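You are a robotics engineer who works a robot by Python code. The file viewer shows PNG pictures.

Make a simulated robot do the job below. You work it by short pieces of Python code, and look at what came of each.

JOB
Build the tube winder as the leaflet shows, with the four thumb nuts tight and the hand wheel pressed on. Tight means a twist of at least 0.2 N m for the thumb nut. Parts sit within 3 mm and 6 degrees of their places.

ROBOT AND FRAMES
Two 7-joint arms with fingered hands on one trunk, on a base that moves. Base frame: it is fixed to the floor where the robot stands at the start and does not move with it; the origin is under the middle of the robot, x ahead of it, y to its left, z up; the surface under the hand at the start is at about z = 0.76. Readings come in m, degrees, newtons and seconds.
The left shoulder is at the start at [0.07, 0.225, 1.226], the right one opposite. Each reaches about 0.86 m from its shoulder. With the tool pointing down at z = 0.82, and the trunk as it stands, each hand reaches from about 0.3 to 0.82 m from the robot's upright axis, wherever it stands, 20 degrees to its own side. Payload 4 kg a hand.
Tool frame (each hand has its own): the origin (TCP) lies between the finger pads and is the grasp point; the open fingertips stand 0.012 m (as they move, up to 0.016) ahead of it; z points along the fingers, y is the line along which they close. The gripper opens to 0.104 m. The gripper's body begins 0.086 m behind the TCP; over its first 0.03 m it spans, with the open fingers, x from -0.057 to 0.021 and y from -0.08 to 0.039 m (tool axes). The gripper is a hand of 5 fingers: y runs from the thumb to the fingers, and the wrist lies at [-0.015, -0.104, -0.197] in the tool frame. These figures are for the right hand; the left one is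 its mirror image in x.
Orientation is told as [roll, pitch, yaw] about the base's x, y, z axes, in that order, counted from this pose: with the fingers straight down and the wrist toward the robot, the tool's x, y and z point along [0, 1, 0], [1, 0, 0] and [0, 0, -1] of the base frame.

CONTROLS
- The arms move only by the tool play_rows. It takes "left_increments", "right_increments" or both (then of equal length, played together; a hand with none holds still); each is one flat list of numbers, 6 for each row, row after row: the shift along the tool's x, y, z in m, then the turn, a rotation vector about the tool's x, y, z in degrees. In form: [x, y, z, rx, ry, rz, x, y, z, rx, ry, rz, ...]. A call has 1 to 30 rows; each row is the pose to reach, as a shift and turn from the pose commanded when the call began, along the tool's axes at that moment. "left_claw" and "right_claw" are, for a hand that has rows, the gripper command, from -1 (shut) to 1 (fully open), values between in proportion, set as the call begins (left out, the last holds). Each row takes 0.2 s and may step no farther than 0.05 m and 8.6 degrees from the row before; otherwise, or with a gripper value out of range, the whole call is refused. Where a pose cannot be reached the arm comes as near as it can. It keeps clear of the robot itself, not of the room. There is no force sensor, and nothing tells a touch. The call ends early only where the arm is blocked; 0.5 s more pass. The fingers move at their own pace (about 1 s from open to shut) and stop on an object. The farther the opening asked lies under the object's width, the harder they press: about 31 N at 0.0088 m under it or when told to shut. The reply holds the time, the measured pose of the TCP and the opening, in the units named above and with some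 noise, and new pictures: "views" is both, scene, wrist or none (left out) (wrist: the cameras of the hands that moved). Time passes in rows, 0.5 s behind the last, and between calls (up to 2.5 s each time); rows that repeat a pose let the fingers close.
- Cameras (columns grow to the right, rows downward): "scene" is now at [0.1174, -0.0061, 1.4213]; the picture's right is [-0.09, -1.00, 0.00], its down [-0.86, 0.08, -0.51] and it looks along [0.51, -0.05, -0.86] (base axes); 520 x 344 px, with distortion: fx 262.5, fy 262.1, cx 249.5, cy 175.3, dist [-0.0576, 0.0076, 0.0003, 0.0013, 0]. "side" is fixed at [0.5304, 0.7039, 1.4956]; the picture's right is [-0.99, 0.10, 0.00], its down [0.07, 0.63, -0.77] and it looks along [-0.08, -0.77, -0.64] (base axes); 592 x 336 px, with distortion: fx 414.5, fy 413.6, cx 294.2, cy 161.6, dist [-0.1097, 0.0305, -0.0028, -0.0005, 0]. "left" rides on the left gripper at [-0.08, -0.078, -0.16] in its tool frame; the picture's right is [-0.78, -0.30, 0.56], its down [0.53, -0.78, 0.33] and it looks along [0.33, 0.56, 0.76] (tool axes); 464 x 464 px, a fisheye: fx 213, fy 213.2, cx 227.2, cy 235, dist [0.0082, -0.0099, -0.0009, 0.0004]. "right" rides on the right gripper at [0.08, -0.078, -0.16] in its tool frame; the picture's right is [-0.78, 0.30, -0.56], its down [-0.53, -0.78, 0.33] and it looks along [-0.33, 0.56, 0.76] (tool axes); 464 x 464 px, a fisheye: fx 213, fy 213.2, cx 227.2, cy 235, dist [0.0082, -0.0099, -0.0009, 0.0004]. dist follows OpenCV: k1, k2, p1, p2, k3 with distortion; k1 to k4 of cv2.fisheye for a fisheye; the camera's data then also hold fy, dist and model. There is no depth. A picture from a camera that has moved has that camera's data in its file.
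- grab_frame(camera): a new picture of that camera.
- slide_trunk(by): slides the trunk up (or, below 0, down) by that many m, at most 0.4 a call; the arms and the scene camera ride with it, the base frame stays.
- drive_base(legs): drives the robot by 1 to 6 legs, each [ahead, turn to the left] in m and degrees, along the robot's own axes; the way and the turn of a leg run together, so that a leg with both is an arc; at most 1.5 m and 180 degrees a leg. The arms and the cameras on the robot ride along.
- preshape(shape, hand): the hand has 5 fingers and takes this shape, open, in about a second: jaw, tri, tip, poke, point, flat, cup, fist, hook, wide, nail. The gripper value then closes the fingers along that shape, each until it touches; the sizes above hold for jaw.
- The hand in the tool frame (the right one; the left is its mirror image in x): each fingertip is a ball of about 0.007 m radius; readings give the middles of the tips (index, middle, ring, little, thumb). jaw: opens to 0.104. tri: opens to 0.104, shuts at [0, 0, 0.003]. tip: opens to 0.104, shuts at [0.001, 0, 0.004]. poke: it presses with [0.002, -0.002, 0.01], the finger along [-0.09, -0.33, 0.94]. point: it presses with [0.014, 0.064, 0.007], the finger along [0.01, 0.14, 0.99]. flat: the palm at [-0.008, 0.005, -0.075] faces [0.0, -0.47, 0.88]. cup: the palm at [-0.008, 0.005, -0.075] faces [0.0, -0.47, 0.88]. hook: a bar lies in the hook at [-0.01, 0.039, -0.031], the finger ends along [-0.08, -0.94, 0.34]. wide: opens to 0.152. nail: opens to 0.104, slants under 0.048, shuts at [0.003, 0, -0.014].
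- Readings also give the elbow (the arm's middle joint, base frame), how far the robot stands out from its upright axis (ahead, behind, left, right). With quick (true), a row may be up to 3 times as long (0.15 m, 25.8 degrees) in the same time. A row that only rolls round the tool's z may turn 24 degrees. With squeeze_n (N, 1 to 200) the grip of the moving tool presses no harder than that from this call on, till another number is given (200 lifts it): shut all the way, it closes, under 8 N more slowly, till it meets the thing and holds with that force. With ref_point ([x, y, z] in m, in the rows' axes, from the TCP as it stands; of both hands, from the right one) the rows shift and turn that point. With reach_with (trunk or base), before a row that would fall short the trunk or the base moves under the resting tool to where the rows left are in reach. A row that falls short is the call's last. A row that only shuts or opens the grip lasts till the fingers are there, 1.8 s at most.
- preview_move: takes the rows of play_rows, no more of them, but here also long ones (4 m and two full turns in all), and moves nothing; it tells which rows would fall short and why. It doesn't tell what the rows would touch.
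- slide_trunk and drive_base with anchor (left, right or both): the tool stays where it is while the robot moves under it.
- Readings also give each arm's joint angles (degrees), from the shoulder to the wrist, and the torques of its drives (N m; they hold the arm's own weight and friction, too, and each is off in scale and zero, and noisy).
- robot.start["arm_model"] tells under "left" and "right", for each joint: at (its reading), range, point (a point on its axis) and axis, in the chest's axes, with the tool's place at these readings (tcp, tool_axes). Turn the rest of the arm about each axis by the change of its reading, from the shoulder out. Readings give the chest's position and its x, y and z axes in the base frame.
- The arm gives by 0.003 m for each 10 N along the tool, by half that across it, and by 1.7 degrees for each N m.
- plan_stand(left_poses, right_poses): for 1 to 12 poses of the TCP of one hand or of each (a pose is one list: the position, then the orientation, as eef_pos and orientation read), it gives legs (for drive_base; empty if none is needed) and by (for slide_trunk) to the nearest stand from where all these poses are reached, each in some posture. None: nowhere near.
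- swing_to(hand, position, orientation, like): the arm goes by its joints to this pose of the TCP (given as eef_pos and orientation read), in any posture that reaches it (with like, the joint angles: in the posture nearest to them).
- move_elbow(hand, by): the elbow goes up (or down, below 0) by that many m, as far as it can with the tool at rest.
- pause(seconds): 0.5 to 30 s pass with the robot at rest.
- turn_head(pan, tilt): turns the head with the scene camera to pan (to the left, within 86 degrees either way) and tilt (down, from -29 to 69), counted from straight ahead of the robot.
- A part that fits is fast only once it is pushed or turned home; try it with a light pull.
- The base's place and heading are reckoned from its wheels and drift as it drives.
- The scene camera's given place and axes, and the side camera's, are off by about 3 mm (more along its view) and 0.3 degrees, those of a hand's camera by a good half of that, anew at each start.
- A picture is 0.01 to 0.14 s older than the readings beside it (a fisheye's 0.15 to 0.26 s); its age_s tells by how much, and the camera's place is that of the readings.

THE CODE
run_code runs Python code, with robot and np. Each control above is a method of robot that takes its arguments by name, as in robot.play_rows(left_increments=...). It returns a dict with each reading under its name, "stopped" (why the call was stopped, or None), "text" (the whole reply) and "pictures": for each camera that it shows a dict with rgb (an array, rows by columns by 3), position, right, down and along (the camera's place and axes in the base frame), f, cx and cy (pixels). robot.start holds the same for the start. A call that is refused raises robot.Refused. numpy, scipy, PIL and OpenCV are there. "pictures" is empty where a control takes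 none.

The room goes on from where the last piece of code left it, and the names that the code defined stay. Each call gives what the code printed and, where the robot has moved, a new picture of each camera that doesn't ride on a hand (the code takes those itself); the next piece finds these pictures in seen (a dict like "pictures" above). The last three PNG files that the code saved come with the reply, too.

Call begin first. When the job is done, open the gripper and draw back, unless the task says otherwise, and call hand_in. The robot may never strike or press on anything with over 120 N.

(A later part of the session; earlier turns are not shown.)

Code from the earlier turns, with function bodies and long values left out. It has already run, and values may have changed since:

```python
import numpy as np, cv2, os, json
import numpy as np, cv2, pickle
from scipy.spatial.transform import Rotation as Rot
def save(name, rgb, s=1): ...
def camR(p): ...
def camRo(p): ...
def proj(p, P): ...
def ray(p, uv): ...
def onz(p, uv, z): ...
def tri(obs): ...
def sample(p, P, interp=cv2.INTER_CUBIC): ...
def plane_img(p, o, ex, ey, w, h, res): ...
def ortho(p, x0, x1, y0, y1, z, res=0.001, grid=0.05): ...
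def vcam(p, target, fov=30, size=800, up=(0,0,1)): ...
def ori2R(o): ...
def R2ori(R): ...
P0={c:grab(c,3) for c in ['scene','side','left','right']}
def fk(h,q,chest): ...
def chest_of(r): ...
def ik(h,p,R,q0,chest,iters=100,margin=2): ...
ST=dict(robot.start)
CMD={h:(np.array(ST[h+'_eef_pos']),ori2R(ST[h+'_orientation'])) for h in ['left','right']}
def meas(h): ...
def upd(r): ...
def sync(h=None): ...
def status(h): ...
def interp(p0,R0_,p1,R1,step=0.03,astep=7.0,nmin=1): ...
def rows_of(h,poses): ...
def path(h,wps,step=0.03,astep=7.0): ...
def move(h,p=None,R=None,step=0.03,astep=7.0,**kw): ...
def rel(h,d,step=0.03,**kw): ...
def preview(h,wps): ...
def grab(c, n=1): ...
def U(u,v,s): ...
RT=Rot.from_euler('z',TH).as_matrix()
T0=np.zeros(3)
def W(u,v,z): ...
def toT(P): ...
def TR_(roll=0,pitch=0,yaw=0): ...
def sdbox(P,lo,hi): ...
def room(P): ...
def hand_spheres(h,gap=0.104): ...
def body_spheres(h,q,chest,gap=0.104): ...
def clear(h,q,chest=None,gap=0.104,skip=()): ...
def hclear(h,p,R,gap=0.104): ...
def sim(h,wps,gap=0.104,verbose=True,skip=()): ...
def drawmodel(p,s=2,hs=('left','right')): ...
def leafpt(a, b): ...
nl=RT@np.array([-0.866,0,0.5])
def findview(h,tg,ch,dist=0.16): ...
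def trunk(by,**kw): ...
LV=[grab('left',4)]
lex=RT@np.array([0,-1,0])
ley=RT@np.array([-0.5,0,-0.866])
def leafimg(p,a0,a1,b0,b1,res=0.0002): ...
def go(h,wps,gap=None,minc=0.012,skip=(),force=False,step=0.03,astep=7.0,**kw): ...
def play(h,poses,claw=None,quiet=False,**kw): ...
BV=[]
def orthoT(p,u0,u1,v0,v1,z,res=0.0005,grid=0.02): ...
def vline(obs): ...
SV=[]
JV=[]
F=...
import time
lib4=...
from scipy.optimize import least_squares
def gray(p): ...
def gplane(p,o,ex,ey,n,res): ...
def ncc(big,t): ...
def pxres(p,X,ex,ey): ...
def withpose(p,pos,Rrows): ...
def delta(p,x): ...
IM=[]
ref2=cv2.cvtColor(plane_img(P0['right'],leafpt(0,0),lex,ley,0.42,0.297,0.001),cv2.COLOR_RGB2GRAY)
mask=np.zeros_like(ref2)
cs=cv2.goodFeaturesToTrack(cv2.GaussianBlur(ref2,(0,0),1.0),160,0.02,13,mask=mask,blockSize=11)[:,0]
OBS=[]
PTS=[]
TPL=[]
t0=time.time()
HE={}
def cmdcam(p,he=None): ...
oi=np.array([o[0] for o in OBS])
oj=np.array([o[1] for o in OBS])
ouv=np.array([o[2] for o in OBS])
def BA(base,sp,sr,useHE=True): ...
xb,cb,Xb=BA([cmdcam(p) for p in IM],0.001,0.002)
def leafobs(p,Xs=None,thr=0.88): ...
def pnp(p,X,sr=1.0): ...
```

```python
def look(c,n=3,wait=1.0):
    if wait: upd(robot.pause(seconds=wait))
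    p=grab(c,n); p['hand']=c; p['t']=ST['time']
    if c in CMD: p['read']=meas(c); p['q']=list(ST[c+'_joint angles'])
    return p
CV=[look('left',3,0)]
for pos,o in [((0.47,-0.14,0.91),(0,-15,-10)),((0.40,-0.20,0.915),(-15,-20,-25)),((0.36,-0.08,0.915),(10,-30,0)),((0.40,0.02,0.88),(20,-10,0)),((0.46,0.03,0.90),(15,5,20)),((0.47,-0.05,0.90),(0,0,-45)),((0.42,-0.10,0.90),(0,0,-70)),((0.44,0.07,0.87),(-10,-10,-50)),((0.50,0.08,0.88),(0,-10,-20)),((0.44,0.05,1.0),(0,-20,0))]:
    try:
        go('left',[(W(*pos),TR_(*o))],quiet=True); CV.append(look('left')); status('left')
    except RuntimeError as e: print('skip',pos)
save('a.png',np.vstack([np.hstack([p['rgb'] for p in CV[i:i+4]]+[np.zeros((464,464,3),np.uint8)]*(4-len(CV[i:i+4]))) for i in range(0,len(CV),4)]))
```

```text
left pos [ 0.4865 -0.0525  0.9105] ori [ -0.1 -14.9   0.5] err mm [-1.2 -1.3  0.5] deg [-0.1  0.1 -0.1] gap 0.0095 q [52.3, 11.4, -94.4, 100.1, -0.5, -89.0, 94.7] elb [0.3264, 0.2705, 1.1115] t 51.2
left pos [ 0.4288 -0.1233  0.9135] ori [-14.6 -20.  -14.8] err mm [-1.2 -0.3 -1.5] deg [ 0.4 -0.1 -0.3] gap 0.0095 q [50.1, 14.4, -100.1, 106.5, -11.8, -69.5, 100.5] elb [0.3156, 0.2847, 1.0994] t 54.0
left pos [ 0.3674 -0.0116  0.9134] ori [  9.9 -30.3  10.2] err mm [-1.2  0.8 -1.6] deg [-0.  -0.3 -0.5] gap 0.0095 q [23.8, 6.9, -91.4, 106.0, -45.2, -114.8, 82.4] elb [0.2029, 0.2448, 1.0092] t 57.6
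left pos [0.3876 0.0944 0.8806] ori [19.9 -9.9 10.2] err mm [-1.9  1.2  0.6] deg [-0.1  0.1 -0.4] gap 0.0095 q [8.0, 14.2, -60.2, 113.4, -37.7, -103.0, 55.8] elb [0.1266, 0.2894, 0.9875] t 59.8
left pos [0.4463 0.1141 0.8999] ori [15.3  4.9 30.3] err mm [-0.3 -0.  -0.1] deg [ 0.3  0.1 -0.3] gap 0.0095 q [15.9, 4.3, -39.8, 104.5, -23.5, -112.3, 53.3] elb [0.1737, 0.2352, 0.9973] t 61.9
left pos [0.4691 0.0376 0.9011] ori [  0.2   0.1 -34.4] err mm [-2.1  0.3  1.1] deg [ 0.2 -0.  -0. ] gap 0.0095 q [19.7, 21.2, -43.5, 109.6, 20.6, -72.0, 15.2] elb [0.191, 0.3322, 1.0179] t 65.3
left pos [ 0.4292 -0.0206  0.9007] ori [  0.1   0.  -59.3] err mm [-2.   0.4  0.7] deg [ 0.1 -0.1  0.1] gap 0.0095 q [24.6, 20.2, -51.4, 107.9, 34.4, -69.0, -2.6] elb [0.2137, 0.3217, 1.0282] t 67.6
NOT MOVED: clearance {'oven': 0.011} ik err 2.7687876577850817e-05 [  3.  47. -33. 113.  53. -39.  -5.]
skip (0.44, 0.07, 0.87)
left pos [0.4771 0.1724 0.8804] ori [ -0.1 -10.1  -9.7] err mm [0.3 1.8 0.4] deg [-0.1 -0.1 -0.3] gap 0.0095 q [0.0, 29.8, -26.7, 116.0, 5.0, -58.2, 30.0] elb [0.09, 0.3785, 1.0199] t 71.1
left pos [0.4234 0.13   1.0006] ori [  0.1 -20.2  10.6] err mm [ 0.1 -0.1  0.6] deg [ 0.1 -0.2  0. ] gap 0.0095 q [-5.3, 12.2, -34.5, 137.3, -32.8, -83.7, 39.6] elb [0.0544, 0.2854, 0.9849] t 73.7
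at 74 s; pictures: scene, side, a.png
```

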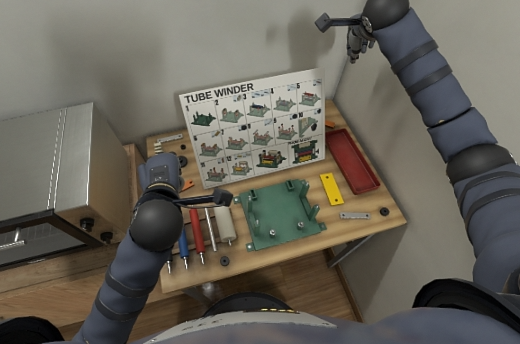

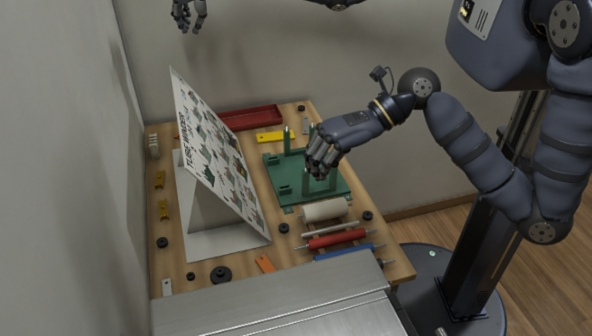

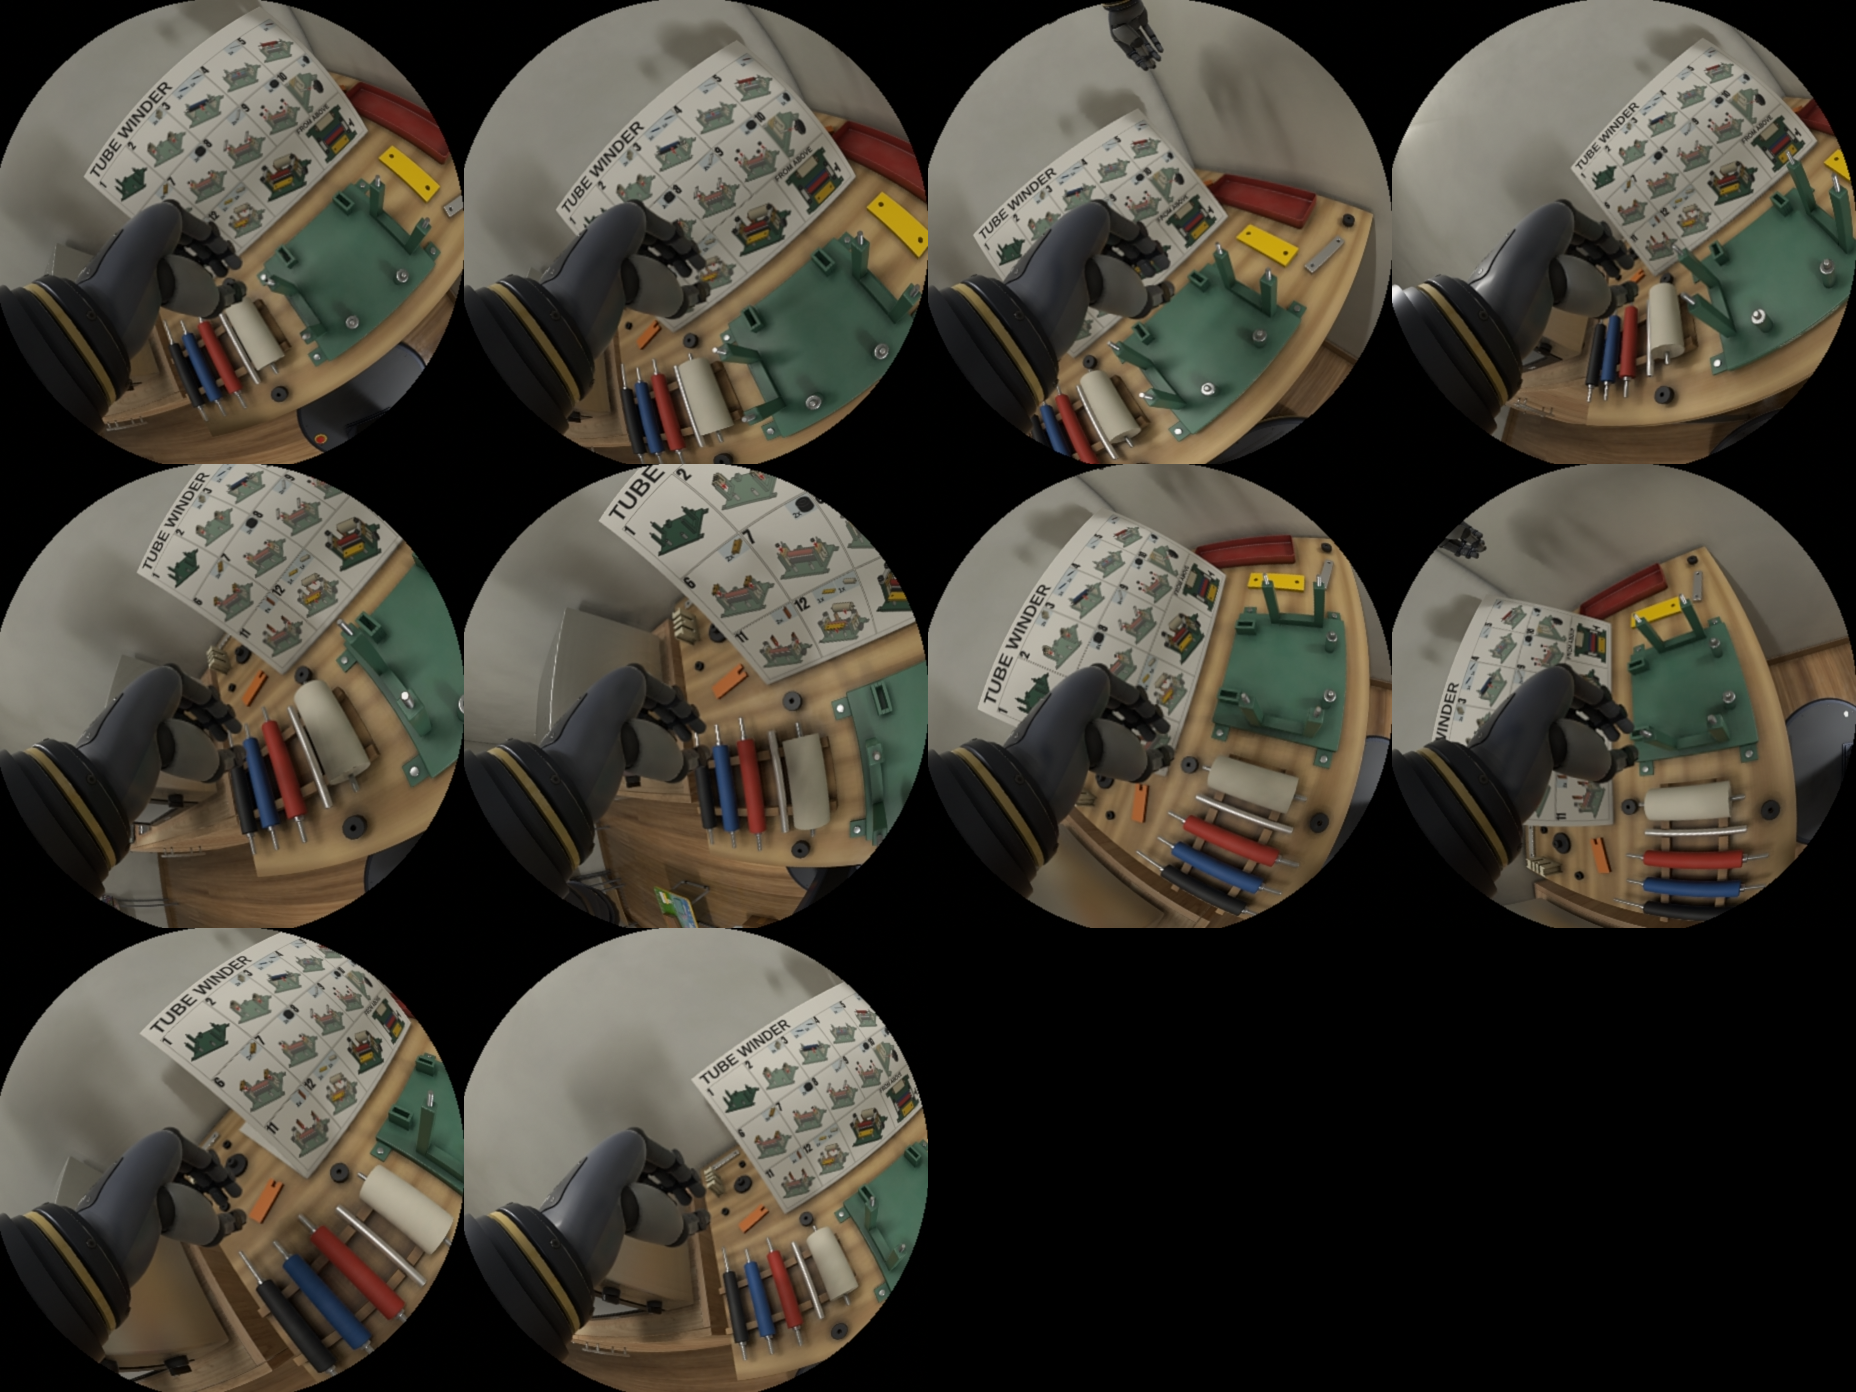

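```python
go('left',[(W(0.47,0.14,1.03),TR_(0,-20,0))])
def elbow(h,by):
    r=upd(robot.move_elbow(hand=h,by=float(by)))
    if r['stopped']: print('STOPPED',r['stopped'])
    status(h); print({k:v for k,v in clear(h,ST[h+'_joint angles'],gap=ST[h+'_finger_gap']).items() if v<0.08})
elbow('right',-0.04)
for pos,o in [((0.52,-0.38,1.0),(0,-10,-10)),((0.47,-0.36,0.91),(-5,-10,-5)),((0.46,-0.27,0.915),(0,-15,10)),((0.40,-0.20,0.915),(15,-20,25)),((0.38,-0.32,0.915),(-10,-30,0)),((0.46,-0.38,0.88),(-20,-5,-15)),((0.47,-0.30,0.91),(0,0,40)),((0.44,-0.24,0.91),(0,0,60)),((0.46,-0.14,0.92),(5,-5,20)),((0.46,-0.33,1.0),(0,-20,0))]:
    try:
        go('right',[(W(*pos),TR_(*o))],quiet=True,minc=0.025); CV.append(look('right')); status('right')
        if clear('right',ST['right_joint angles'])['rwall']<0.05: elbow('right',-0.05)
    except RuntimeError as e: print('skip',pos)
C2=CV[10:]
save('a.png',np.vstack([np.hstack([p['rgb'] for p in C2[i:i+4]]+[np.zeros((464,464,3),np.uint8)]*(4-len(C2[i:i+4]))) for i in range(0,len(C2),4)]))
```

```text
left pos [0.4372 0.2255 1.0314] ori [ -0.1 -20.1  10.6] err mm [1.  1.4 1.4] deg [-0.1 -0.1 -0. ] gap 0.0095 q [-5.7, 24.4, -15.5, 143.2, -10.8, -82.6, 36.3] elb [0.0595, 0.3564, 1.0053] t 75.0
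right pos [ 0.6885 -0.3206  1.1015] ori [-10.  -10.1  -9.4] err mm [-1.9 -2.2  1.5] deg [-0.  -0.1  0. ] gap 0.0092 q [46.6, 24.7, -19.4, 87.3, 9.5, -84.6, 19.1] elb [0.3012, -0.356, 1.1152] t 75.9
{'rwall': 0.074}
right pos [ 0.58   -0.2788  1.0004] ori [-0.  -9.9  0.3] err mm [-1.  -0.9  0.4] deg [-0.   0.1 -0.3] gap 0.0092 q [18.0, 30.2, -11.3, 109.5, 20.8, -73.9, 19.6] elb [0.1781, -0.3877, 1.0447] t 78.6
right pos [ 0.5277 -0.2693  0.9103] ori [-4.8 -9.9  5.4] err mm [-0.5 -1.9  0.3] deg [ 0.2  0.1 -0.2] gap 0.0092 q [3.5, 30.5, -13.7, 111.3, 12.7, -61.1, 18.7] elb [0.1083, -0.3878, 1.0236] t 80.9
right pos [ 0.5031 -0.1818  0.9156] ori [ -0.1 -14.8  20.6] err mm [ 1.3 -1.   0.6] deg [-0.2  0.2 -0. ] gap 0.0092 q [1.3, 31.8, -19.8, 115.2, 21.9, -51.6, 11.5] elb [0.0923, -0.3919, 1.0276] t 83.1
right pos [ 0.4286 -0.1221  0.9169] ori [ 14.7 -20.   35.4] err mm [-1.4  0.9  1.9] deg [-0.2 -0.2 -0.3] gap 0.0092 q [-1.8, 44.1, -27.0, 117.0, 55.5, -34.4, -5.2] elb [0.0772, -0.4466, 1.0704] t 85.4
right pos [ 0.4319 -0.2438  0.9155] ori [ -9.8 -29.8  10.6] err mm [-0.5  0.8  0.5] deg [0.1 0.2 0.1] gap 0.0092 q [-28.3, 14.5, -1.2, 125.8, -1.6, -29.7, 5.6] elb [-0.0622, -0.3071, 1.0231] t 88.2
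right pos [ 0.522  -0.2898  0.8795] ori [-20.2  -4.9  -4.3] err mm [-0.1 -0.9 -0.5] deg [-0.2  0.1  0.1] gap 0.0092 q [3.9, 12.6, -10.1, 105.6, -15.8, -71.2, 12.5] elb [0.1121, -0.2948, 0.9899] t 90.6
right pos [ 0.5167 -0.2087  0.9101] ori [ 0.1 -0.1 50.7] err mm [-0.5 -0.3  0.1] deg [0.1 0.  0.1] gap 0.0092 q [16.4, 28.4, -14.0, 98.5, 52.6, -75.5, -33.3] elb [0.1717, -0.3793, 1.0375] t 93.7
right pos [ 0.4763 -0.1558  0.9103] ori [-0.1  0.2 70.6] err mm [-0.3 -0.8  0.3] deg [-0.2 -0.   0. ] gap 0.0092 q [17.6, 28.1, -20.7, 101.2, 59.3, -80.1, -44.6] elb [0.1764, -0.3743, 1.0366] t 95.8
right pos [ 0.478  -0.0551  0.9182] ori [ 5.2 -5.1 30.6] err mm [ 0.1 -2.1 -1.8] deg [0.2 0.  0. ] gap 0.0092 q [8.1, 10.9, -23.8, 112.7, 20.0, -73.1, 0.3] elb [0.1328, -0.2799, 0.9902] t 99.0
right pos [ 0.5117 -0.2395  1.0016] ori [ -0.2 -20.   10.7] err mm [-1.2  0.3  1.6] deg [-0.2 -0.   0. ] gap 0.0092 q [-0.9, 22.8, -1.2, 125.4, 21.5, -64.3, 5.3] elb [0.0862, -0.3507, 1.0085] t 102.0
at 102 s; pictures: scene, side, a.png
```

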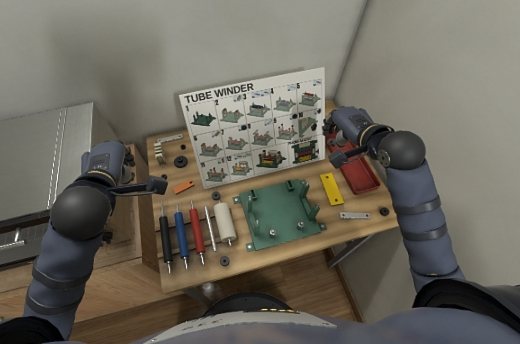

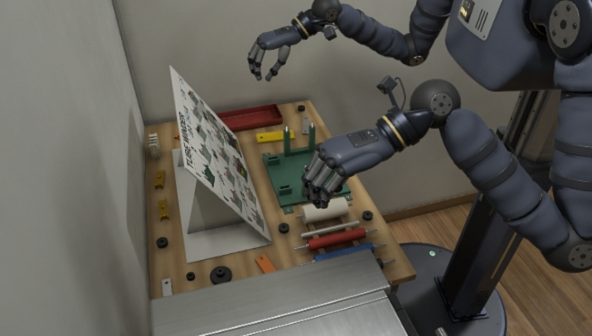

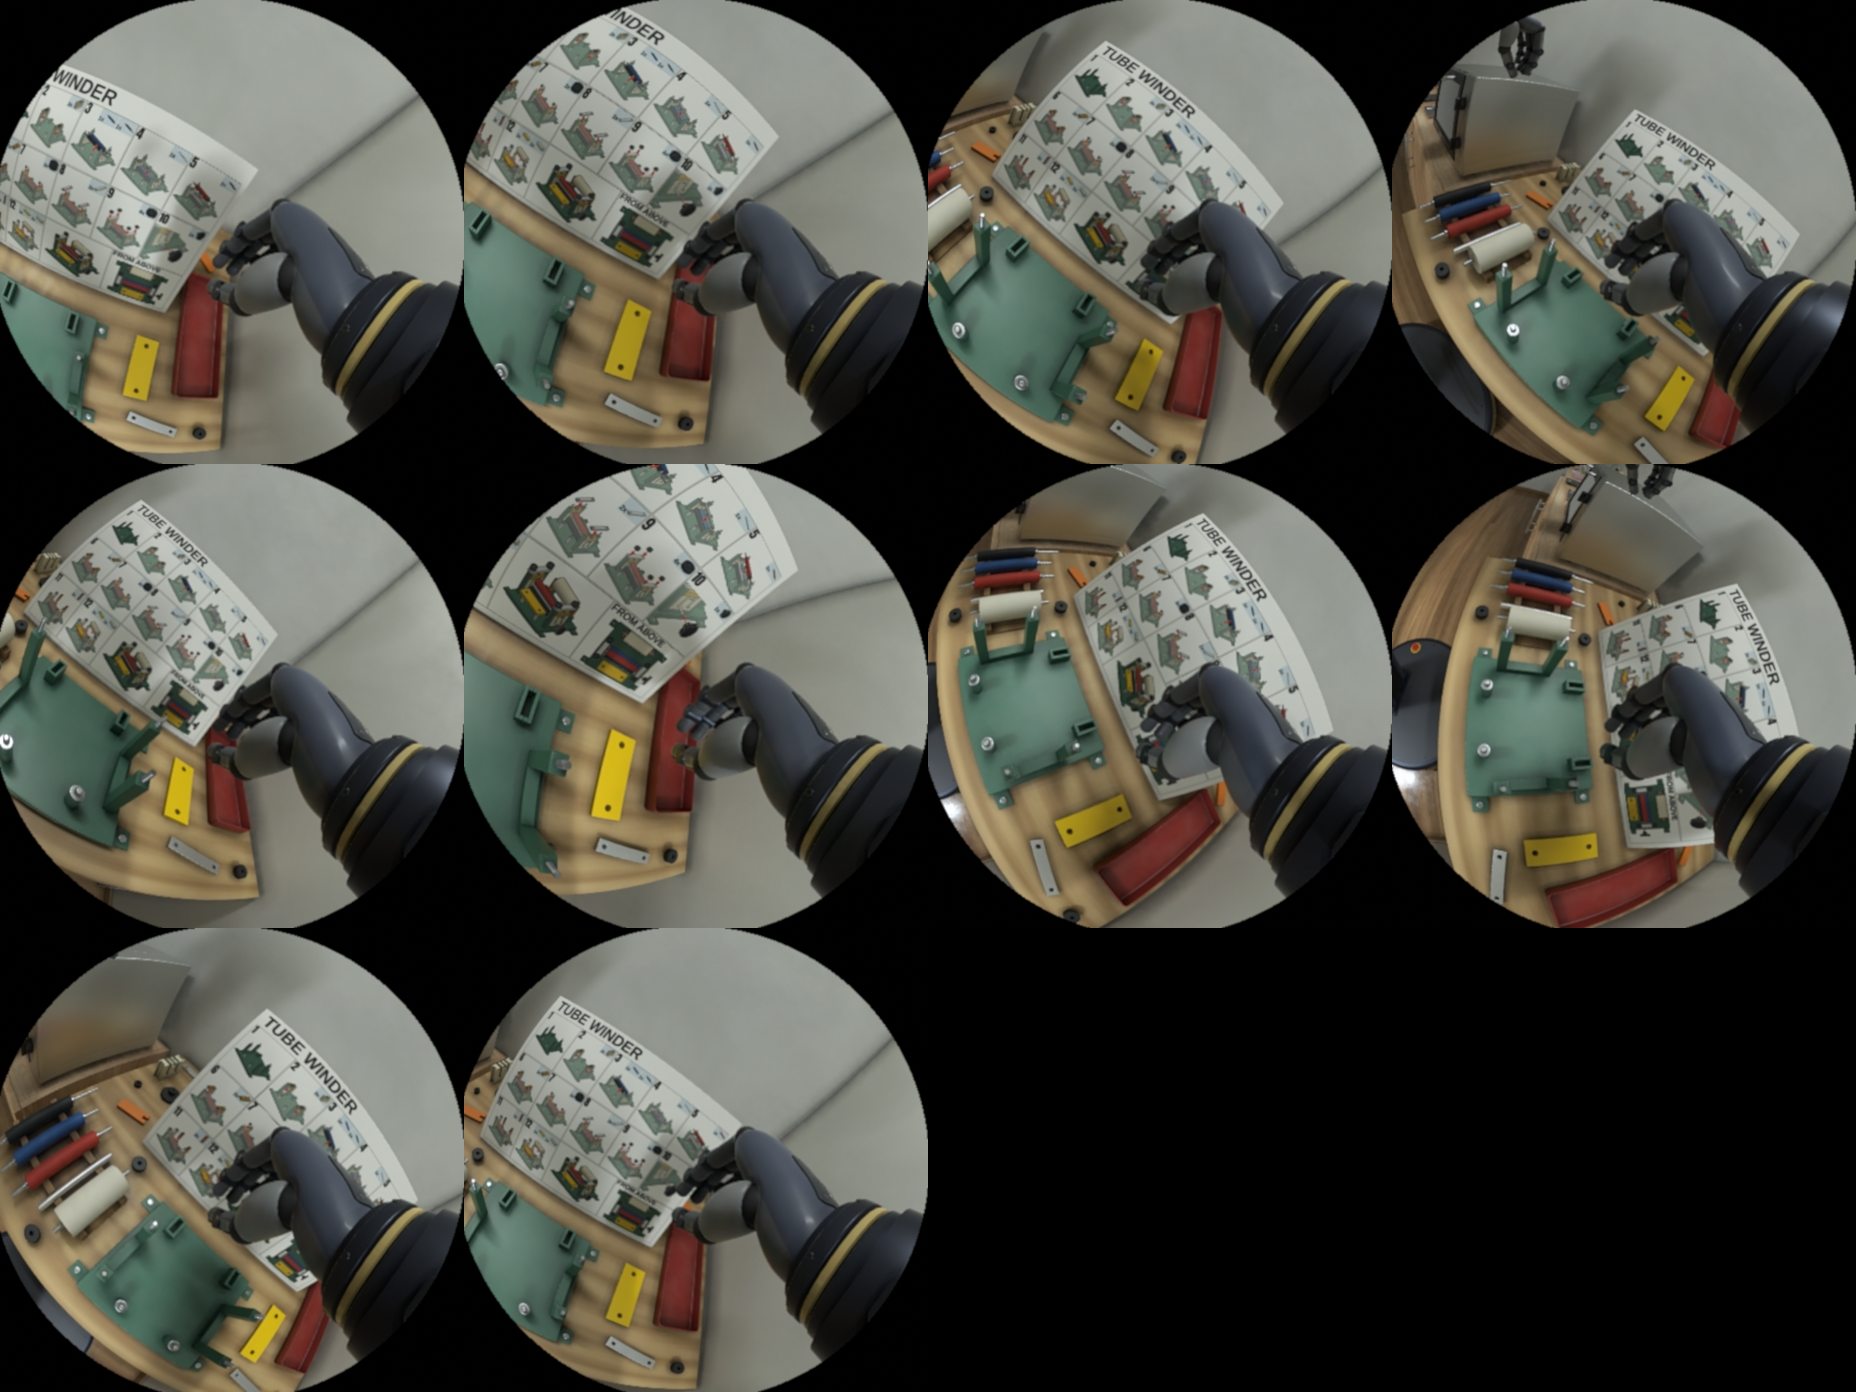

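```python
IM_old=IM; IM=CV; OBS=[]
for i,p in enumerate(IM):
    for j,uv in leafobs(p): OBS.append((i,j,uv))
oi=np.array([o[0] for o in OBS]); oj=np.array([o[1] for o in OBS]); ouv=np.array([o[2] for o in OBS]); print(len(OBS))
def readcam(p):
    t,R=p['read']; o,C=HE[p['hand']]; return withpose(p,t+R@o,C@R.T)
xa,ca,Xa=BA(IM,0.001,0.002)
xb,cb,Xb=BA([cmdcam(p) for p in IM],0.001,0.002)
xc,cc,Xc=BA([readcam(p) for p in IM],0.001,0.002)
```

```text
2171
median px 0.03749146285371552 HE [-0.52  0.95  0.26  1.88 -1.71  0.11 -0.53 -1.25 -3.79  1.26 -0.42 -1.64] plane [ 0.0034 -0.0084  0.0018]
0 left 139 [ 0.2 -0.2 -0.4] [-0.03  0.01  0.  ]
1 left 120 [ 0.1  0.8 -0.2] [-0.05  0.01 -0.08]
2 left 89 [ 0.6  0.2 -0.2] [ 0.01 -0.05 -0.01]
3 left 157 [ 0.1 -0.4 -0.7] [-0.04  0.   -0.  ]
4 left 97 [ 0.3 -0.6  0.2] [-0.09 -0.1  -0.04]
5 left 53 [0.2 0.6 0.4] [0.07 0.15 0.02]
6 left 112 [-0.3 -0.5  0.7] [ 0.01  0.05 -0.03]
7 left 76 [-0.3  0.4  0. ] [ 0.05 -0.02 -0.01]
8 left 104 [ 0.5  0.  -0.5] [ 0.02 -0.    0.02]
9 left 127 [-0.8 -0.3  0.1] [-0.   -0.05  0.08]
10 right 118 [-0.6  0.4  0.8] [-0.05  0.    0.  ]
11 right 123 [-1.   0.2 -0.3] [ 0.03  0.06 -0.01]
12 right 119 [ 0.  -0.2  0.3] [0.04 0.01 0.1 ]
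13 right 84 [ 0.2 -0.3  0.3] [ 0.02 -0.05  0.01]
14 right 155 [-0.3 -0.9  0.4] [0.04 0.09 0.01]
15 right 73 [ 0.6  0.7 -0.1] [-0.11  0.05 -0.1 ]
16 right 110 [-0.6  0.3 -0.3] [ 0.1  -0.01  0.1 ]
17 right 83 [ 0.1 -0.2 -1. ] [-0.    0.02 -0.07]
18 right 78 [ 1.   0.2 -0.1] [-0.06  0.01 -0.03]
19 right 154 [-0.1 -0.3  0.4] [ 0.03 -0.1  -0.01]
rms [0.496  0.4433 0.4585 0.9101 1.02   0.8917]
median px 0.03914492881348508 HE [-0.81  1.01  1.05  2.01 -1.83 -1.74 -0.07 -0.92 -3.45  3.01 -0.36 -4.26] plane [ 0.003  -0.0111  0.0022]
0 left 139 [ 0.7  0.1 -0. ] [-0.04 -0.03 -0.02]
1 left 120 [ 0.3 -0.1  0.6] [-0.14  0.09 -0.03]
2 left 89 [ 0.5  0.3 -0.9] [ 0.18 -0.04 -0.1 ]
3 left 157 [-0.9  0.6 -0.9] [-0.16 -0.1  -0.18]
4 left 97 [-1.1  0.2  0.3] [-0.08  0.1  -0.13]
5 left 53 [-0.2 -0.2 -0.2] [ 0.19  0.18 -0.09]
6 left 112 [-0.5 -0.3  0.3] [0.14 0.06 0.14]
7 left 76 [-1.7 -0.9  0.3] [-0.05 -0.09  0.22]
8 left 104 [1.3 1.4 0.6] [-0.08 -0.03 -0.1 ]
9 left 127 [ 0.9 -0.9 -0.3] [-0.02 -0.11  0.19]
10 right 118 [-0.5  1.1 -0.5] [-0.02 -0.02 -0.2 ]
11 right 123 [ 0.3 -0.2  1.2] [ 0.17 -0.05 -0.14]
12 right 119 [ 1.1 -1.3 -0.6] [-0.02  0.14  0.1 ]
13 right 84 [-0.6 -0.1  0.7] [-0.09 -0.08 -0.04]
14 right 155 [-0.3  0.3  1.2] [0.14 0.1  0.15]
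15 right 73 [ 1.4  1.  -0.2] [-0.16  0.02 -0.07]
16 right 110 [ 0.5 -0.6  0.2] [0.12 0.01 0.19]
17 right 83 [ 0.3  0.  -0.9] [-0.11 -0.1   0.01]
18 right 78 [-0.5 -1.2 -0.7] [ 0.12  0.03 -0.01]
19 right 154 [-1.   0.9 -0.3] [-0.15 -0.08  0.07]
rms [0.8494 0.7296 0.6338 2.1535 1.4782 2.2156]
median px 0.03808244213486489 HE [-0.82  1.66  0.01  2.76 -1.8  -0.69  0.26 -1.68 -4.23  1.58  0.29 -0.41] plane [ 0.0033 -0.008   0.0017]
0 left 139 [-0.2 -0.2 -0. ] [0.03 0.01 0.07]
1 left 120 [ 0.2  0.5 -0.2] [ 0.01  0.01 -0.08]
2 left 89 [-0.   0.6  0.2] [-0.12 -0.04 -0.01]
3 left 157 [-0.2 -0.2  0.2] [-0.08  0.05 -0.01]
4 left 97 [ 0.1 -0.4 -0.6] [ 0.06 -0.01 -0.03]
5 left 53 [-0.2  0.2  0.8] [0.02 0.08 0.05]
6 left 112 [ 0.4  0.5 -0.4] [ 0.    0.05 -0.  ]
7 left 76 [-0.7 -0.4 -0.1] [-0.02 -0.05 -0.01]
8 left 104 [ 1.  -0.2  0.2] [ 0.07 -0.01 -0.01]
9 left 127 [-0.  -0.4 -0.2] [-0.06 -0.02  0.01]
10 right 118 [-0.3  0.2 -0.4] [-0.05 -0.05  0.03]
11 right 123 [0.1 0.7 0.7] [-0.01 -0.07 -0.01]
12 right 119 [-0.6 -1.  -0.8] [0.09 0.08 0.08]
13 right 84 [ 0.4 -0.9 -0.4] [0.05 0.03 0.09]
14 right 155 [-0.5 -0.5  0.6] [-0.07 -0.   -0.01]
15 right 73 [1.3 0.4 0.7] [ 0.05  0.04 -0.23]
16 right 110 [ 0.4 -0.3  0.2] [-0.01  0.01  0.1 ]
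17 right 83 [-0.1  0.4 -1. ] [ 0.08 -0.06 -0.02]
18 right 78 [-0.7  1.4  1.4] [-0.06  0.   -0.  ]
19 right 154 [-0.2 -0.3 -1. ] [-0.03  0.   -0.03]
rms [0.5095 0.5859 0.6218 0.993  0.7443 1.2132]
at 102 s; pictures: none, as the robot has not moved
```

```python
HEX={'left':xa[:6].copy(),'right':xa[6:12].copy()}
MAP_T0=toT(np.array(PTS)); MAP_T=toT(Xa)
# camera in the tool frame, from given camera poses and tool readings
for h in ['left','right']:
    ps=[(c,p) for c,p in zip(ca,CV) if p['hand']==h]
    HE[h]=[np.mean([(c['position']-p['read'][0])@p['read'][1] for c,p in ps],0), Rot.from_matrix([camRo(c)@p['read'][1] for c,p in ps]).mean().as_matrix()]
    print(h,HE[h][0],HE[h][1].ravel())
lib5 = r'''
def leafobs(p,thr=0.88,half=40):
    out=[]; lex=RT@np.array([0,-1.,0]); ley=RT@np.array([-0.5,0,-0.866]); nl=RT@np.array([-0.866,0,0.5])
    for j,Xt in enumerate(MAP_T):
        X=W(*Xt)
        if (p['position']-X)@nl<0.03: continue
        _,ok,_=gplane(p,X,lex,ley,9,0.003)
        if not ok: continue
        r=pxres(p,X,lex,ley)
        if r>3.0: continue
        big,_,_=gplane(p,X,lex,ley,2*half+1,0.0005); b0,r0=TPL[j]
        if r>r0: b0=cv2.GaussianBlur(b0,(0,0),np.sqrt(r*r-r0*r0)*1.2+0.01)
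        else: big=cv2.GaussianBlur(big,(0,0),np.sqrt(r0*r0-r*r)*1.2+0.01)
        d,mx=ncc(big,b0[18:-18,18:-18])
        if d is not None and mx>thr: out.append((j,proj(p,X+0.0005*(d[0]*lex+d[1]*ley))))
    return out
def loc(p,sp=0.0006,sr=0.0012,half=40,verbose=False):
    h=p['hand']; q=p
    if h in HEX and not p.get('corr'):
        R=p['tool'][1]; q=delta(p,np.r_[R@HEX[h][:3],R@HEX[h][3:]])
    q=dict(q); q['corr']=True
    ob=leafobs(q,half=half); x=np.zeros(6); med=0
    if len(ob)>=5:
        j=[o[0] for o in ob]; uv=np.array([o[1] for o in ob]); X=MAP_T[j]@RT.T+T0
        r0=proj(q,X)-uv; good=np.ones(len(j),bool)
        for sc in (3.0,0.5,0.12):
            def f(x):
                r=(proj(delta(q,x),X)-uv)/sc; r=np.sign(r)*np.sqrt(np.log1p(r*r))*sc/0.1
                return np.r_[r.ravel(),x[:3]/sp,x[3:]/sr]
            x=least_squares(f,x,x_scale=1e-3).x
        med=np.median(np.abs(proj(delta(q,x),X)-uv))
    q=delta(q,x); q['nobs']=len(ob); q['dx']=x; q['RT']=RT.copy(); q['T0']=T0.copy()
    if h in HE:
        R=camRo(q).T@HE[h][1]; q['true']=(q['position']-R@HE[h][0],R)
    if verbose: print('loc',h,len(ob),'med',round(med,3),'d',np.round(x[:3]*1000,2),np.round(np.degrees(x[3:]),2), 'tool-cmd(T) mm',np.round((q['true'][0]-p['tool'][0])@RT*1000,2) if h in HE else '', np.round(np.degrees(Rot.from_matrix(q['true'][1]@p['tool'][1].T).as_rotvec())@RT,2) if h in HE else '')
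    return q
def inT(p):
    "camera in table coordinates"
    Rt=p.get('RT',RT); t0=p.get('T0',T0)
    q=withpose(p,(np.asarray(p['position'])-t0)@Rt,camRo(p)@Rt); q['RT']=np.eye(3); q['T0']=np.zeros(3)
    if 'true' in p: q['true']=((p['true'][0]-t0)@Rt,Rt.T@p['true'][1])
    if 'tool' in p: q['tool']=((p['tool'][0]-t0)@Rt,Rt.T@p['tool'][1])
    return q
# ---------- primitives
def Box(lo,hi,hole=False): return dict(k='b',lo=np.array(lo,float),hi=np.array(hi,float),hole=hole)
def Cyl(c,ax,r,h0,h1,hole=False): return dict(k='c',c=np.array(c,float),ax=ax,r=r,h0=h0,h1=h1,hole=hole)
def inside(pr,P,m=0):
    if pr['k']=='b': return ((P>pr['lo']-m)&(P<pr['hi']+m)).all(-1)
    d=P-pr['c']; a=pr['ax']; h=d[...,a]; rr=np.sqrt(np.maximum((d*d).sum(-1)-h*h,0))
    return (rr<pr['r']+m)&(h>pr['h0']-m)&(h<pr['h1']+m)
def solid(prs,P,m=0):
    s=np.zeros(P.shape[:-1],bool)
    for pr in prs:
        if not pr['hole']: s|=inside(pr,P,m)
    for pr in prs:
        if pr['hole']: s&=~inside(pr,P,-m)
    return s
def edges(prs,cam,ns=None,ds=0.0012):
    Ps=[];Ts=[];out=[];Ns=[];k=0
    def nn(L):
        nonlocal k
        n=ns[k] if ns is not None else max(2,int(L/ds)); k+=1; out.append(n); return (np.arange(n)+.5)/n
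    I=np.eye(3)
    for pr in prs:
        if pr['k']=='b':
            lo,hi=pr['lo'],pr['hi']
            for a in range(3):
                b,c=(a+1)%3,(a+2)%3
                for sb in (lo,hi):
                    for sc in (lo,hi):
                        t=nn(hi[a]-lo[a]); P=np.zeros((len(t),3)); P[:,a]=lo[a]+t*(hi[a]-lo[a]); P[:,b]=sb[b]; P[:,c]=sc[c]
                        Ps.append(P); Ts.append(np.tile(I[a],(len(t),1))); Ns.append(np.tile([I[b],I[c]],(len(t),1,1)))
        else:
            a=pr['ax']; b,c=(a+1)%3,(a+2)%3; r=pr['r']
            for h in (pr['h0'],pr['h1']):
                t=nn(max(2*np.pi*r,0.02))*2*np.pi; rad=np.cos(t)[:,None]*I[b]+np.sin(t)[:,None]*I[c]
                Ps.append(pr['c']+h*I[a]+r*rad); Ts.append(np.cross(I[a],rad)); Ns.append(np.stack([rad,np.tile(I[a],(len(t),1))],1))
            d=cam-pr['c']; dd=np.hypot(d[b],d[c]); ph=np.arctan2(d[c],d[b]); al=np.arccos(min(r/max(dd,1e-9),1))
            for s in (-1,1):
                t=nn(pr['h1']-pr['h0']); rad=np.cos(ph+s*al)*I[b]+np.sin(ph+s*al)*I[c]
                P=pr['c']+r*rad+(pr['h0']+t*(pr['h1']-pr['h0']))[:,None]*I[a]
                Ps.append(P); Ts.append(np.tile(I[a],(len(t),1))); Ns.append(np.tile([rad,np.full(3,np.nan if pr['hole'] else 0)],(len(t),1,1)))
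    return np.vstack(Ps),np.vstack(Ts),out,np.vstack(Ns)
def visible(prs,P,N,cam,concave=False):
    e=0.00015; sil=(N[:,1]==0).all(1); bad=np.isnan(N[:,1,0]); N=np.nan_to_num(N)
    cnt=sum(solid(prs,P+e*(a*N[:,0]+b*N[:,1])).astype(int) for a in (-1,1) for b in (-1,1))
    ok=np.where(sil,cnt==2,(cnt==1)|((cnt==3)&concave))&~bad
    idx=np.where(ok)[0]; d=cam-P[idx]; d/=np.linalg.norm(d,axis=1,keepdims=True)
    ts=np.r_[np.arange(0.0006,0.01,0.001),np.arange(0.01,0.14,0.002)]
    occ=solid(prs,P[idx][:,None]+ts[None,:,None]*d[:,None],-0.00008).any(1)
    ok[idx[occ]]=False
    return ok
def poseRt(x): return Rot.from_rotvec(np.radians([x['rx'],x['ry'],x['rz']])).as_matrix()@x.get('R0',np.eye(3)),np.array([x['x'],x['y'],x['z']])
def handmask(p,Pw,gap=None,margin=0.003):
    h=p.get('hand')
    if h not in HE or 'true' not in p: return np.ones(len(Pw),bool)
    S=hand_spheres(h,p.get('gap',0.01) if gap is None else gap)[:-2]; t,R=p['true']; C=S[:,:3]@R.T+t; c=np.asarray(p['position'])
    d=Pw-c; L=np.linalg.norm(d,axis=1); d=d/L[:,None]; tt=np.clip((C-c)@d.T,0,L[None]-0.002)
    dist=np.linalg.norm(c+tt[...,None]*d[None]-C[:,None],axis=2)
    return (dist>(S[:,3]+margin)[:,None]).all(0)
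def smooth(p):
    if 'sm' not in p:
        im=np.asarray(p['rgb']).astype(np.float32); p['sm']=im
    return p['sm']
def search(p,uv,nrm,rng):
    s=np.arange(-rng-1,rng+1.01,0.25); Q=(uv[:,None]+s[None,:,None]*nrm[:,None]).astype(np.float32)
    tg=np.stack([-nrm[:,1],nrm[:,0]],1).astype(np.float32)
    V=sum(cv2.remap(smooth(p),Q[...,0]+k*tg[:,None,0],Q[...,1]+k*tg[:,None,1],cv2.INTER_CUBIC) for k in (-0.8,0,0.8))/3
    G=np.linalg.norm(V[:,4:]-V[:,:-4],axis=2); s=s[2:-2]
    pk=(G[:,1:-1]>=G[:,:-2])&(G[:,1:-1]>G[:,2:]); sc=np.where(pk,G[:,1:-1]*np.exp(-0.5*(s[1:-1]/(0.7*rng))**2),0)
    k=sc.argmax(1)+1; i=np.arange(len(uv)); a,b,c=G[i,k-1],G[i,k],G[i,k+1]
    off=s[k]+0.25*0.5*(a-c)/np.minimum(a-2*b+c,-1e-6)
    return off,np.where(sc.max(1)>0,b,0)
def view_edges(model,x,p,occ=None,hm=True,ds=0.0012,concave=False):
    prs=model(x); R,t=poseRt(x); cam=(np.asarray(p['position'])-t)@R
    P,T,ns,N=edges(prs,cam,None,ds); ok=visible(prs,P,N,cam,concave); Pw=P@R.T+t
    uv=proj(p,Pw); H,Wd=p['rgb'].shape[:2]
    ok&=(np.hypot(uv[:,0]-231.5,uv[:,1]-231.5)<224) if p['model']=='fisheye' else (uv.min(1)>4)&(uv[:,0]<Wd-5)&(uv[:,1]<H-5)
    if hm and ok.any(): ok[ok]=handmask(p,Pw[ok])
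    if occ is not None and ok.any(): ok[ok]=occ(p,Pw[ok],P[ok])
    t2=proj(p,Pw+0.0005*T@R.T)-uv; t2/=np.maximum(np.linalg.norm(t2,axis=1,keepdims=True),1e-9)
    return ns,ok,uv,np.stack([-t2[:,1],t2[:,0]],1),Pw
def fit(model,x,free,views,rngs=(3,2,1.5,1.2),gmin=6,occ=None,hm=True,prior=None,ds=0.0012,verbose=True,concave=False):
    x=dict(x); x0=dict(x); prior=prior or {}
    for rng in rngs:
        data=[]
        for p in views:
            ns,ok,uv,nrm,_=view_edges(model,x,p,occ,hm,ds,concave)
            if ok.sum()<3: continue
            off,g=search(p,uv[ok],nrm[ok],rng); good=g>gmin; idx=np.where(ok)[0][good]
            data.append((p,ns,idx,uv[idx]+off[good,None]*nrm[idx],nrm[idx],np.sqrt(np.minimum(g[good],40)/40)))
        def res(xx):
            prs=model(xx); R,t=poseRt(xx); o=[]
            for p,ns,idx,tg,nr,w in data:
                P=edges(prs,(np.asarray(p['position'])-t)@R,ns)[0][idx]
                o.append(((proj(p,P@R.T+t)-tg)*nr).sum(1))
            return np.concatenate(o)
        w0=np.concatenate([d[5] for d in data]); r=res(x); J=[]
        for k in free:
            e=0.01 if k in('rx','ry','rz') else 1e-5; xx=dict(x); xx[k]+=e; J.append((res(xx)-r)/e)
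        J=np.array(J).T; dx=np.zeros(len(free))
        pw=np.array([1/prior.get(k,10 if k in('rx','ry','rz') else 0.005) for k in free]); pd=np.array([x[k]-x0[k] for k in free])
        for it in range(12):
            rr=r+J@dx; w=w0/np.sqrt(1+(rr/(0.25*rng))**2)/0.8
            A=np.vstack([J*w[:,None],np.diag(pw)]); dx=np.linalg.lstsq(A,-np.r_[r*w,pw*pd],rcond=None)[0]
        for k,d in zip(free,dx): x[k]+=d
    sd=np.sqrt(np.diag(np.linalg.inv(A.T@A)))
    if verbose: print('fit n',len(r),'med',round(float(np.median(np.abs(r+J@dx))),2),' '.join('%s=%.2f(%.2f)'%((k,x[k],s) if k in('rx','ry','rz') else (k,x[k]*1000,s*1000)) for k,s in zip(free,sd)))
    return x
def show(items,views,target,span=0.08,size=450,ncol=4,gain=1.3,hm=False,name='a.png',pts=None,both=False,up=(0,0,1)):
    tiles=[]
    for p in views:
        dist=np.linalg.norm(np.asarray(target)-p['position'])
        d=(np.asarray(target)-p['position'])/dist
        v=vcam(p,target,fov=2*np.degrees(np.arctan(span/2/dist)),size=size,up=up if abs(d@np.array(up))<0.97 else (1,0,0))
        img=np.ascontiguousarray(np.clip(255*(v['rgb']/255.*gain)**0.85,0,255).astype(np.uint8))
        if both: tiles.append(img.copy())
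        for n,(model,x) in enumerate(items):
            ns,ok,uv,nrm,Pw=view_edges(model,x,p,None,hm,max(span/110,0.0005))
            for w in proj(v,Pw[ok]):
                if 0<=w[0]<size and 0<=w[1]<size: cv2.circle(img,(int(round(w[0]*4)),int(round(w[1]*4))),3,[(255,0,255),(0,255,255),(255,255,0),(255,80,0)][n%4],-1,cv2.LINE_AA,2)
        if pts is not None:
            for w in proj(v,np.array(pts)): cv2.drawMarker(img,(int(round(w[0])),int(round(w[1]))),(255,0,0),cv2.MARKER_CROSS,9,1)
        tiles.append(img)
    ncol=min(ncol,len(tiles))
    while len(tiles)%ncol: tiles.append(np.zeros_like(tiles[0]))
    img=np.vstack([np.hstack(tiles[i:i+ncol]) for i in range(0,len(tiles),ncol)])
    if name: save(name,img)
    return img
def PZ(x,y,z,rz=0,**k): return dict(x=x,y=y,z=z,rx=0.,ry=0.,rz=float(rz),**k)
def jig(x):
    o=[Box([x['u0'],-x['hv'],0],[x['u1'],x['hv'],x['zp']])]
    for s in (-1,1):
        v=s*x['pv']
        for t in (-1,1):
            u=t*x['pu']; o.append(Box([u-x['wu'],v-x['wv'],x['zp']-.001],[u+x['wu'],v+x['wv'],x['zt']])); o.append(Cyl([t*x['su'],v,0],2,x['sr'],x['zt']-.001,x['zs']))
        o.append(Box([-x['pu'],v-x['sw'],x['zp']-.001],[x['pu'],v+x['sw'],x['zl']]))
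        v=s*x['kv']; o.append(Box([x['ku']-x['ka'],v-x['kb'],x['zp']-.001],[x['ku']+x['ka'],v+x['kb'],x['zk']]))
        o.append(Box([x['ku']-x['kc'],v-x['kd'],x['zp']],[x['ku']+x['kc'],v+x['kd'],x['zk']+.002],True))
        o.append(Cyl([x['nu'],s*x['nv'],0],2,x['nr'],x['zp']-.001,x['zn'])); o.append(Cyl([x['nu'],s*x['nv'],0],2,x['nr2'],x['zn']-.001,x['zn2']))
        for tu in (x['t0'],x['t1']):
            a,b=sorted([s*(x['hv']-.001),s*x['tv']]); o.append(Box([tu-x['tw'],a,0],[tu+x['tw'],b,x['ztab']]))
    return o
'''
open('lib5.py','w').write(lib5); exec(lib5)
for p in CV: p['gap']=0.01
CT=[inT(loc(p,verbose=(i%5==0))) for i,p in enumerate(CV)]
def clickT(lst): 
    X,res=tri(lst); return np.round(X*1000,1),np.round(res*1000,1)
JT=[inT(loc(p,0.003,0.006)) for p in JV]; ST_=[inT(loc(p,0.003,0.006,verbose=True)) for p in SV]
for k,v in F.items(): print(k,*clickT([(p,U(*uv,2.5)) for p,uv in zip(JT,v) if uv]))
```

```text
left [-0.0809 -0.0766 -0.1604] [-0.777  -0.2972  0.555   0.5345 -0.7772  0.332   0.3326  0.5546  0.7627]
right [ 0.0797 -0.0793 -0.1634] [-0.7756  0.298  -0.5565 -0.5363 -0.7761  0.3319 -0.333   0.5558  0.7617]
loc left 139 med 0.037 d [ 0.17 -0.29 -0.43] [-0.02  0.01  0.02] tool-cmd(T) mm [-0.48 -0.05  0.31] [ 0.01 -0.1  -0.21]
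loc left 53 med 0.058 d [-0.02  0.67  0.39] [0.07 0.11 0.  ] tool-cmd(T) mm [-1.22 -0.15  0.7 ] [ 0.31  0.05 -0.3 ]
loc right 118 med 0.035 d [-0.64  0.41  0.84] [-0.05  0.    0.  ] tool-cmd(T) mm [-1.35  0.28 -0.11] [-0.05  0.02 -0.27]
loc right 73 med 0.046 d [ 0.61  0.67 -0.05] [-0.11  0.06 -0.1 ] tool-cmd(T) mm [ 0.49 -0.25  0.45] [-0.14  0.13 -0.16]
loc left 0 med 0 d [0. 0. 0.] [0. 0. 0.] tool-cmd(T) mm [-0.81  0.99  0.28] [ 0.1   0.12 -0.23]
loc left 26 med 0.048 d [ 3.79 -0.55  1.23] [0.13 0.09 0.57] tool-cmd(T) mm [ 1.28 -0.5   2.03] [0.29 0.01 0.43]
loc left 42 med 0.032 d [-1.38 -0.36  0.41] [ 0.01 -0.    0.04] tool-cmd(T) mm [-1.32  0.51 -0.6 ] [ 0.03 -0.13 -0.25]
loc left 84 med 0.029 d [ 0.28 -1.51 -0.28] [ 0.03 -0.04  0.01] tool-cmd(T) mm [-0.7  -1.96  0.9 ] [ 0.07 -0.22 -0.25]
studLB [ 412.1 -113.8  876.3] [0.9 0.8 0.1]
studLF [ 340.9 -114.2  874.8] [0.5 0.5 0.1]
studRB [ 412.6 -279.7  872.7] [0.6 1.  1.5]
studRF [ 341.1 -279.4  876.2] [0.5 0.5]
pinL [ 323.5 -154.2  808.6] [0.8 0.9 0.3]
pinR [ 323.2 -238.4  814.2] [0.3 0.2 0. ]
scLB [465.6 -85.1 766.1] [0.4 0.4]
scLF [311.8 -86.7 768.3] [0.2 0.3 0.3]
scRB [ 465.  -307.3  766.2] [0.2 1.2 1.3]
scRF [ 312.3 -307.6  769.6] [0.6 0.6]
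sockL [ 458.6 -138.6  791.5] [0.6 0.3 0.4]
sockR [ 460.6 -258.3  787.7] [0. 0.]
nutF [290.5  -9.7 775.3] [0.2 0.4 0.2]
yh1 [ 460.9 -388.5  770.4] [0.1 0.1 0. ]
yh2 [ 377.4 -380.7  772.4] [0.2 0.2]
bh1 [ 326.3 -381.9  769.4] [0.3 0.3]
at 102 s; pictures: none, as the robot has not moved
```

```python
J0=PZ(0.3768,-0.1968,0.763,0,u0=-0.080,u1=0.104,hv=0.098,zp=0.010,pv=0.083,pu=0.036,su=0.036,wu=0.007,wv=0.007,zt=0.096,sr=0.003,zs=0.112,sw=0.007,zl=0.018,kv=0.060,ku=0.083,ka=0.016,kb=0.008,kc=0.0125,kd=0.004,zk=0.028,nu=-0.0535,nv=0.042,nr=0.008,zn=0.040,nr2=0.003,zn2=0.048,t0=-0.065,t1=0.0885,tw=0.0115,tv=0.12,ztab=0.003)
t0=time.time()
VJ=[CT[i] for i in [0,1,2,3,4,5,6,7,8,11,12,13,14,15,16,17,18]]
free=[k for k in J0 if k not in('rx','ry')]
JG=fit(jig,J0,free,VJ,rngs=(3,2.5,2,1.5,1.2),ds=0.002,prior={'z':0.002})
print(time.time()-t0)
show([(jig,JG)],[CT[i] for i in [1,3,6,8,13,14]],[0.385,-0.197,0.81],0.28,600,3)
```

```text
fit n 19494 med 0.26 x=378.01(0.03) y=-196.91(0.02) z=761.37(0.21) rz=0.14(0.01) u0=-81.73(0.07) u1=103.89(0.10) hv=99.64(0.05) zp=9.41(0.25) pv=83.84(0.03) pu=35.94(0.03) su=35.98(0.06) wu=7.50(0.03) wv=6.45(0.03) zt=93.44(0.24) sr=2.26(0.04) zs=110.88(0.25) sw=6.99(0.05) zl=23.88(0.25) kv=59.83(0.05) ku=81.87(0.10) ka=16.27(0.08) kb=8.39(0.05) kc=12.50(5.00) kd=4.00(5.00) zk=29.94(0.26) nu=-54.04(0.06) nv=41.81(0.06) nr=7.81(0.05) zn=41.19(0.34) nr2=2.67(0.07) zn2=49.09(0.41) t0=-65.92(0.08) t1=87.73(0.11) tw=12.47(0.06) tv=122.12(0.08) ztab=0.92(0.26)
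21.118186235427856
at 102 s; pictures: a.png
```

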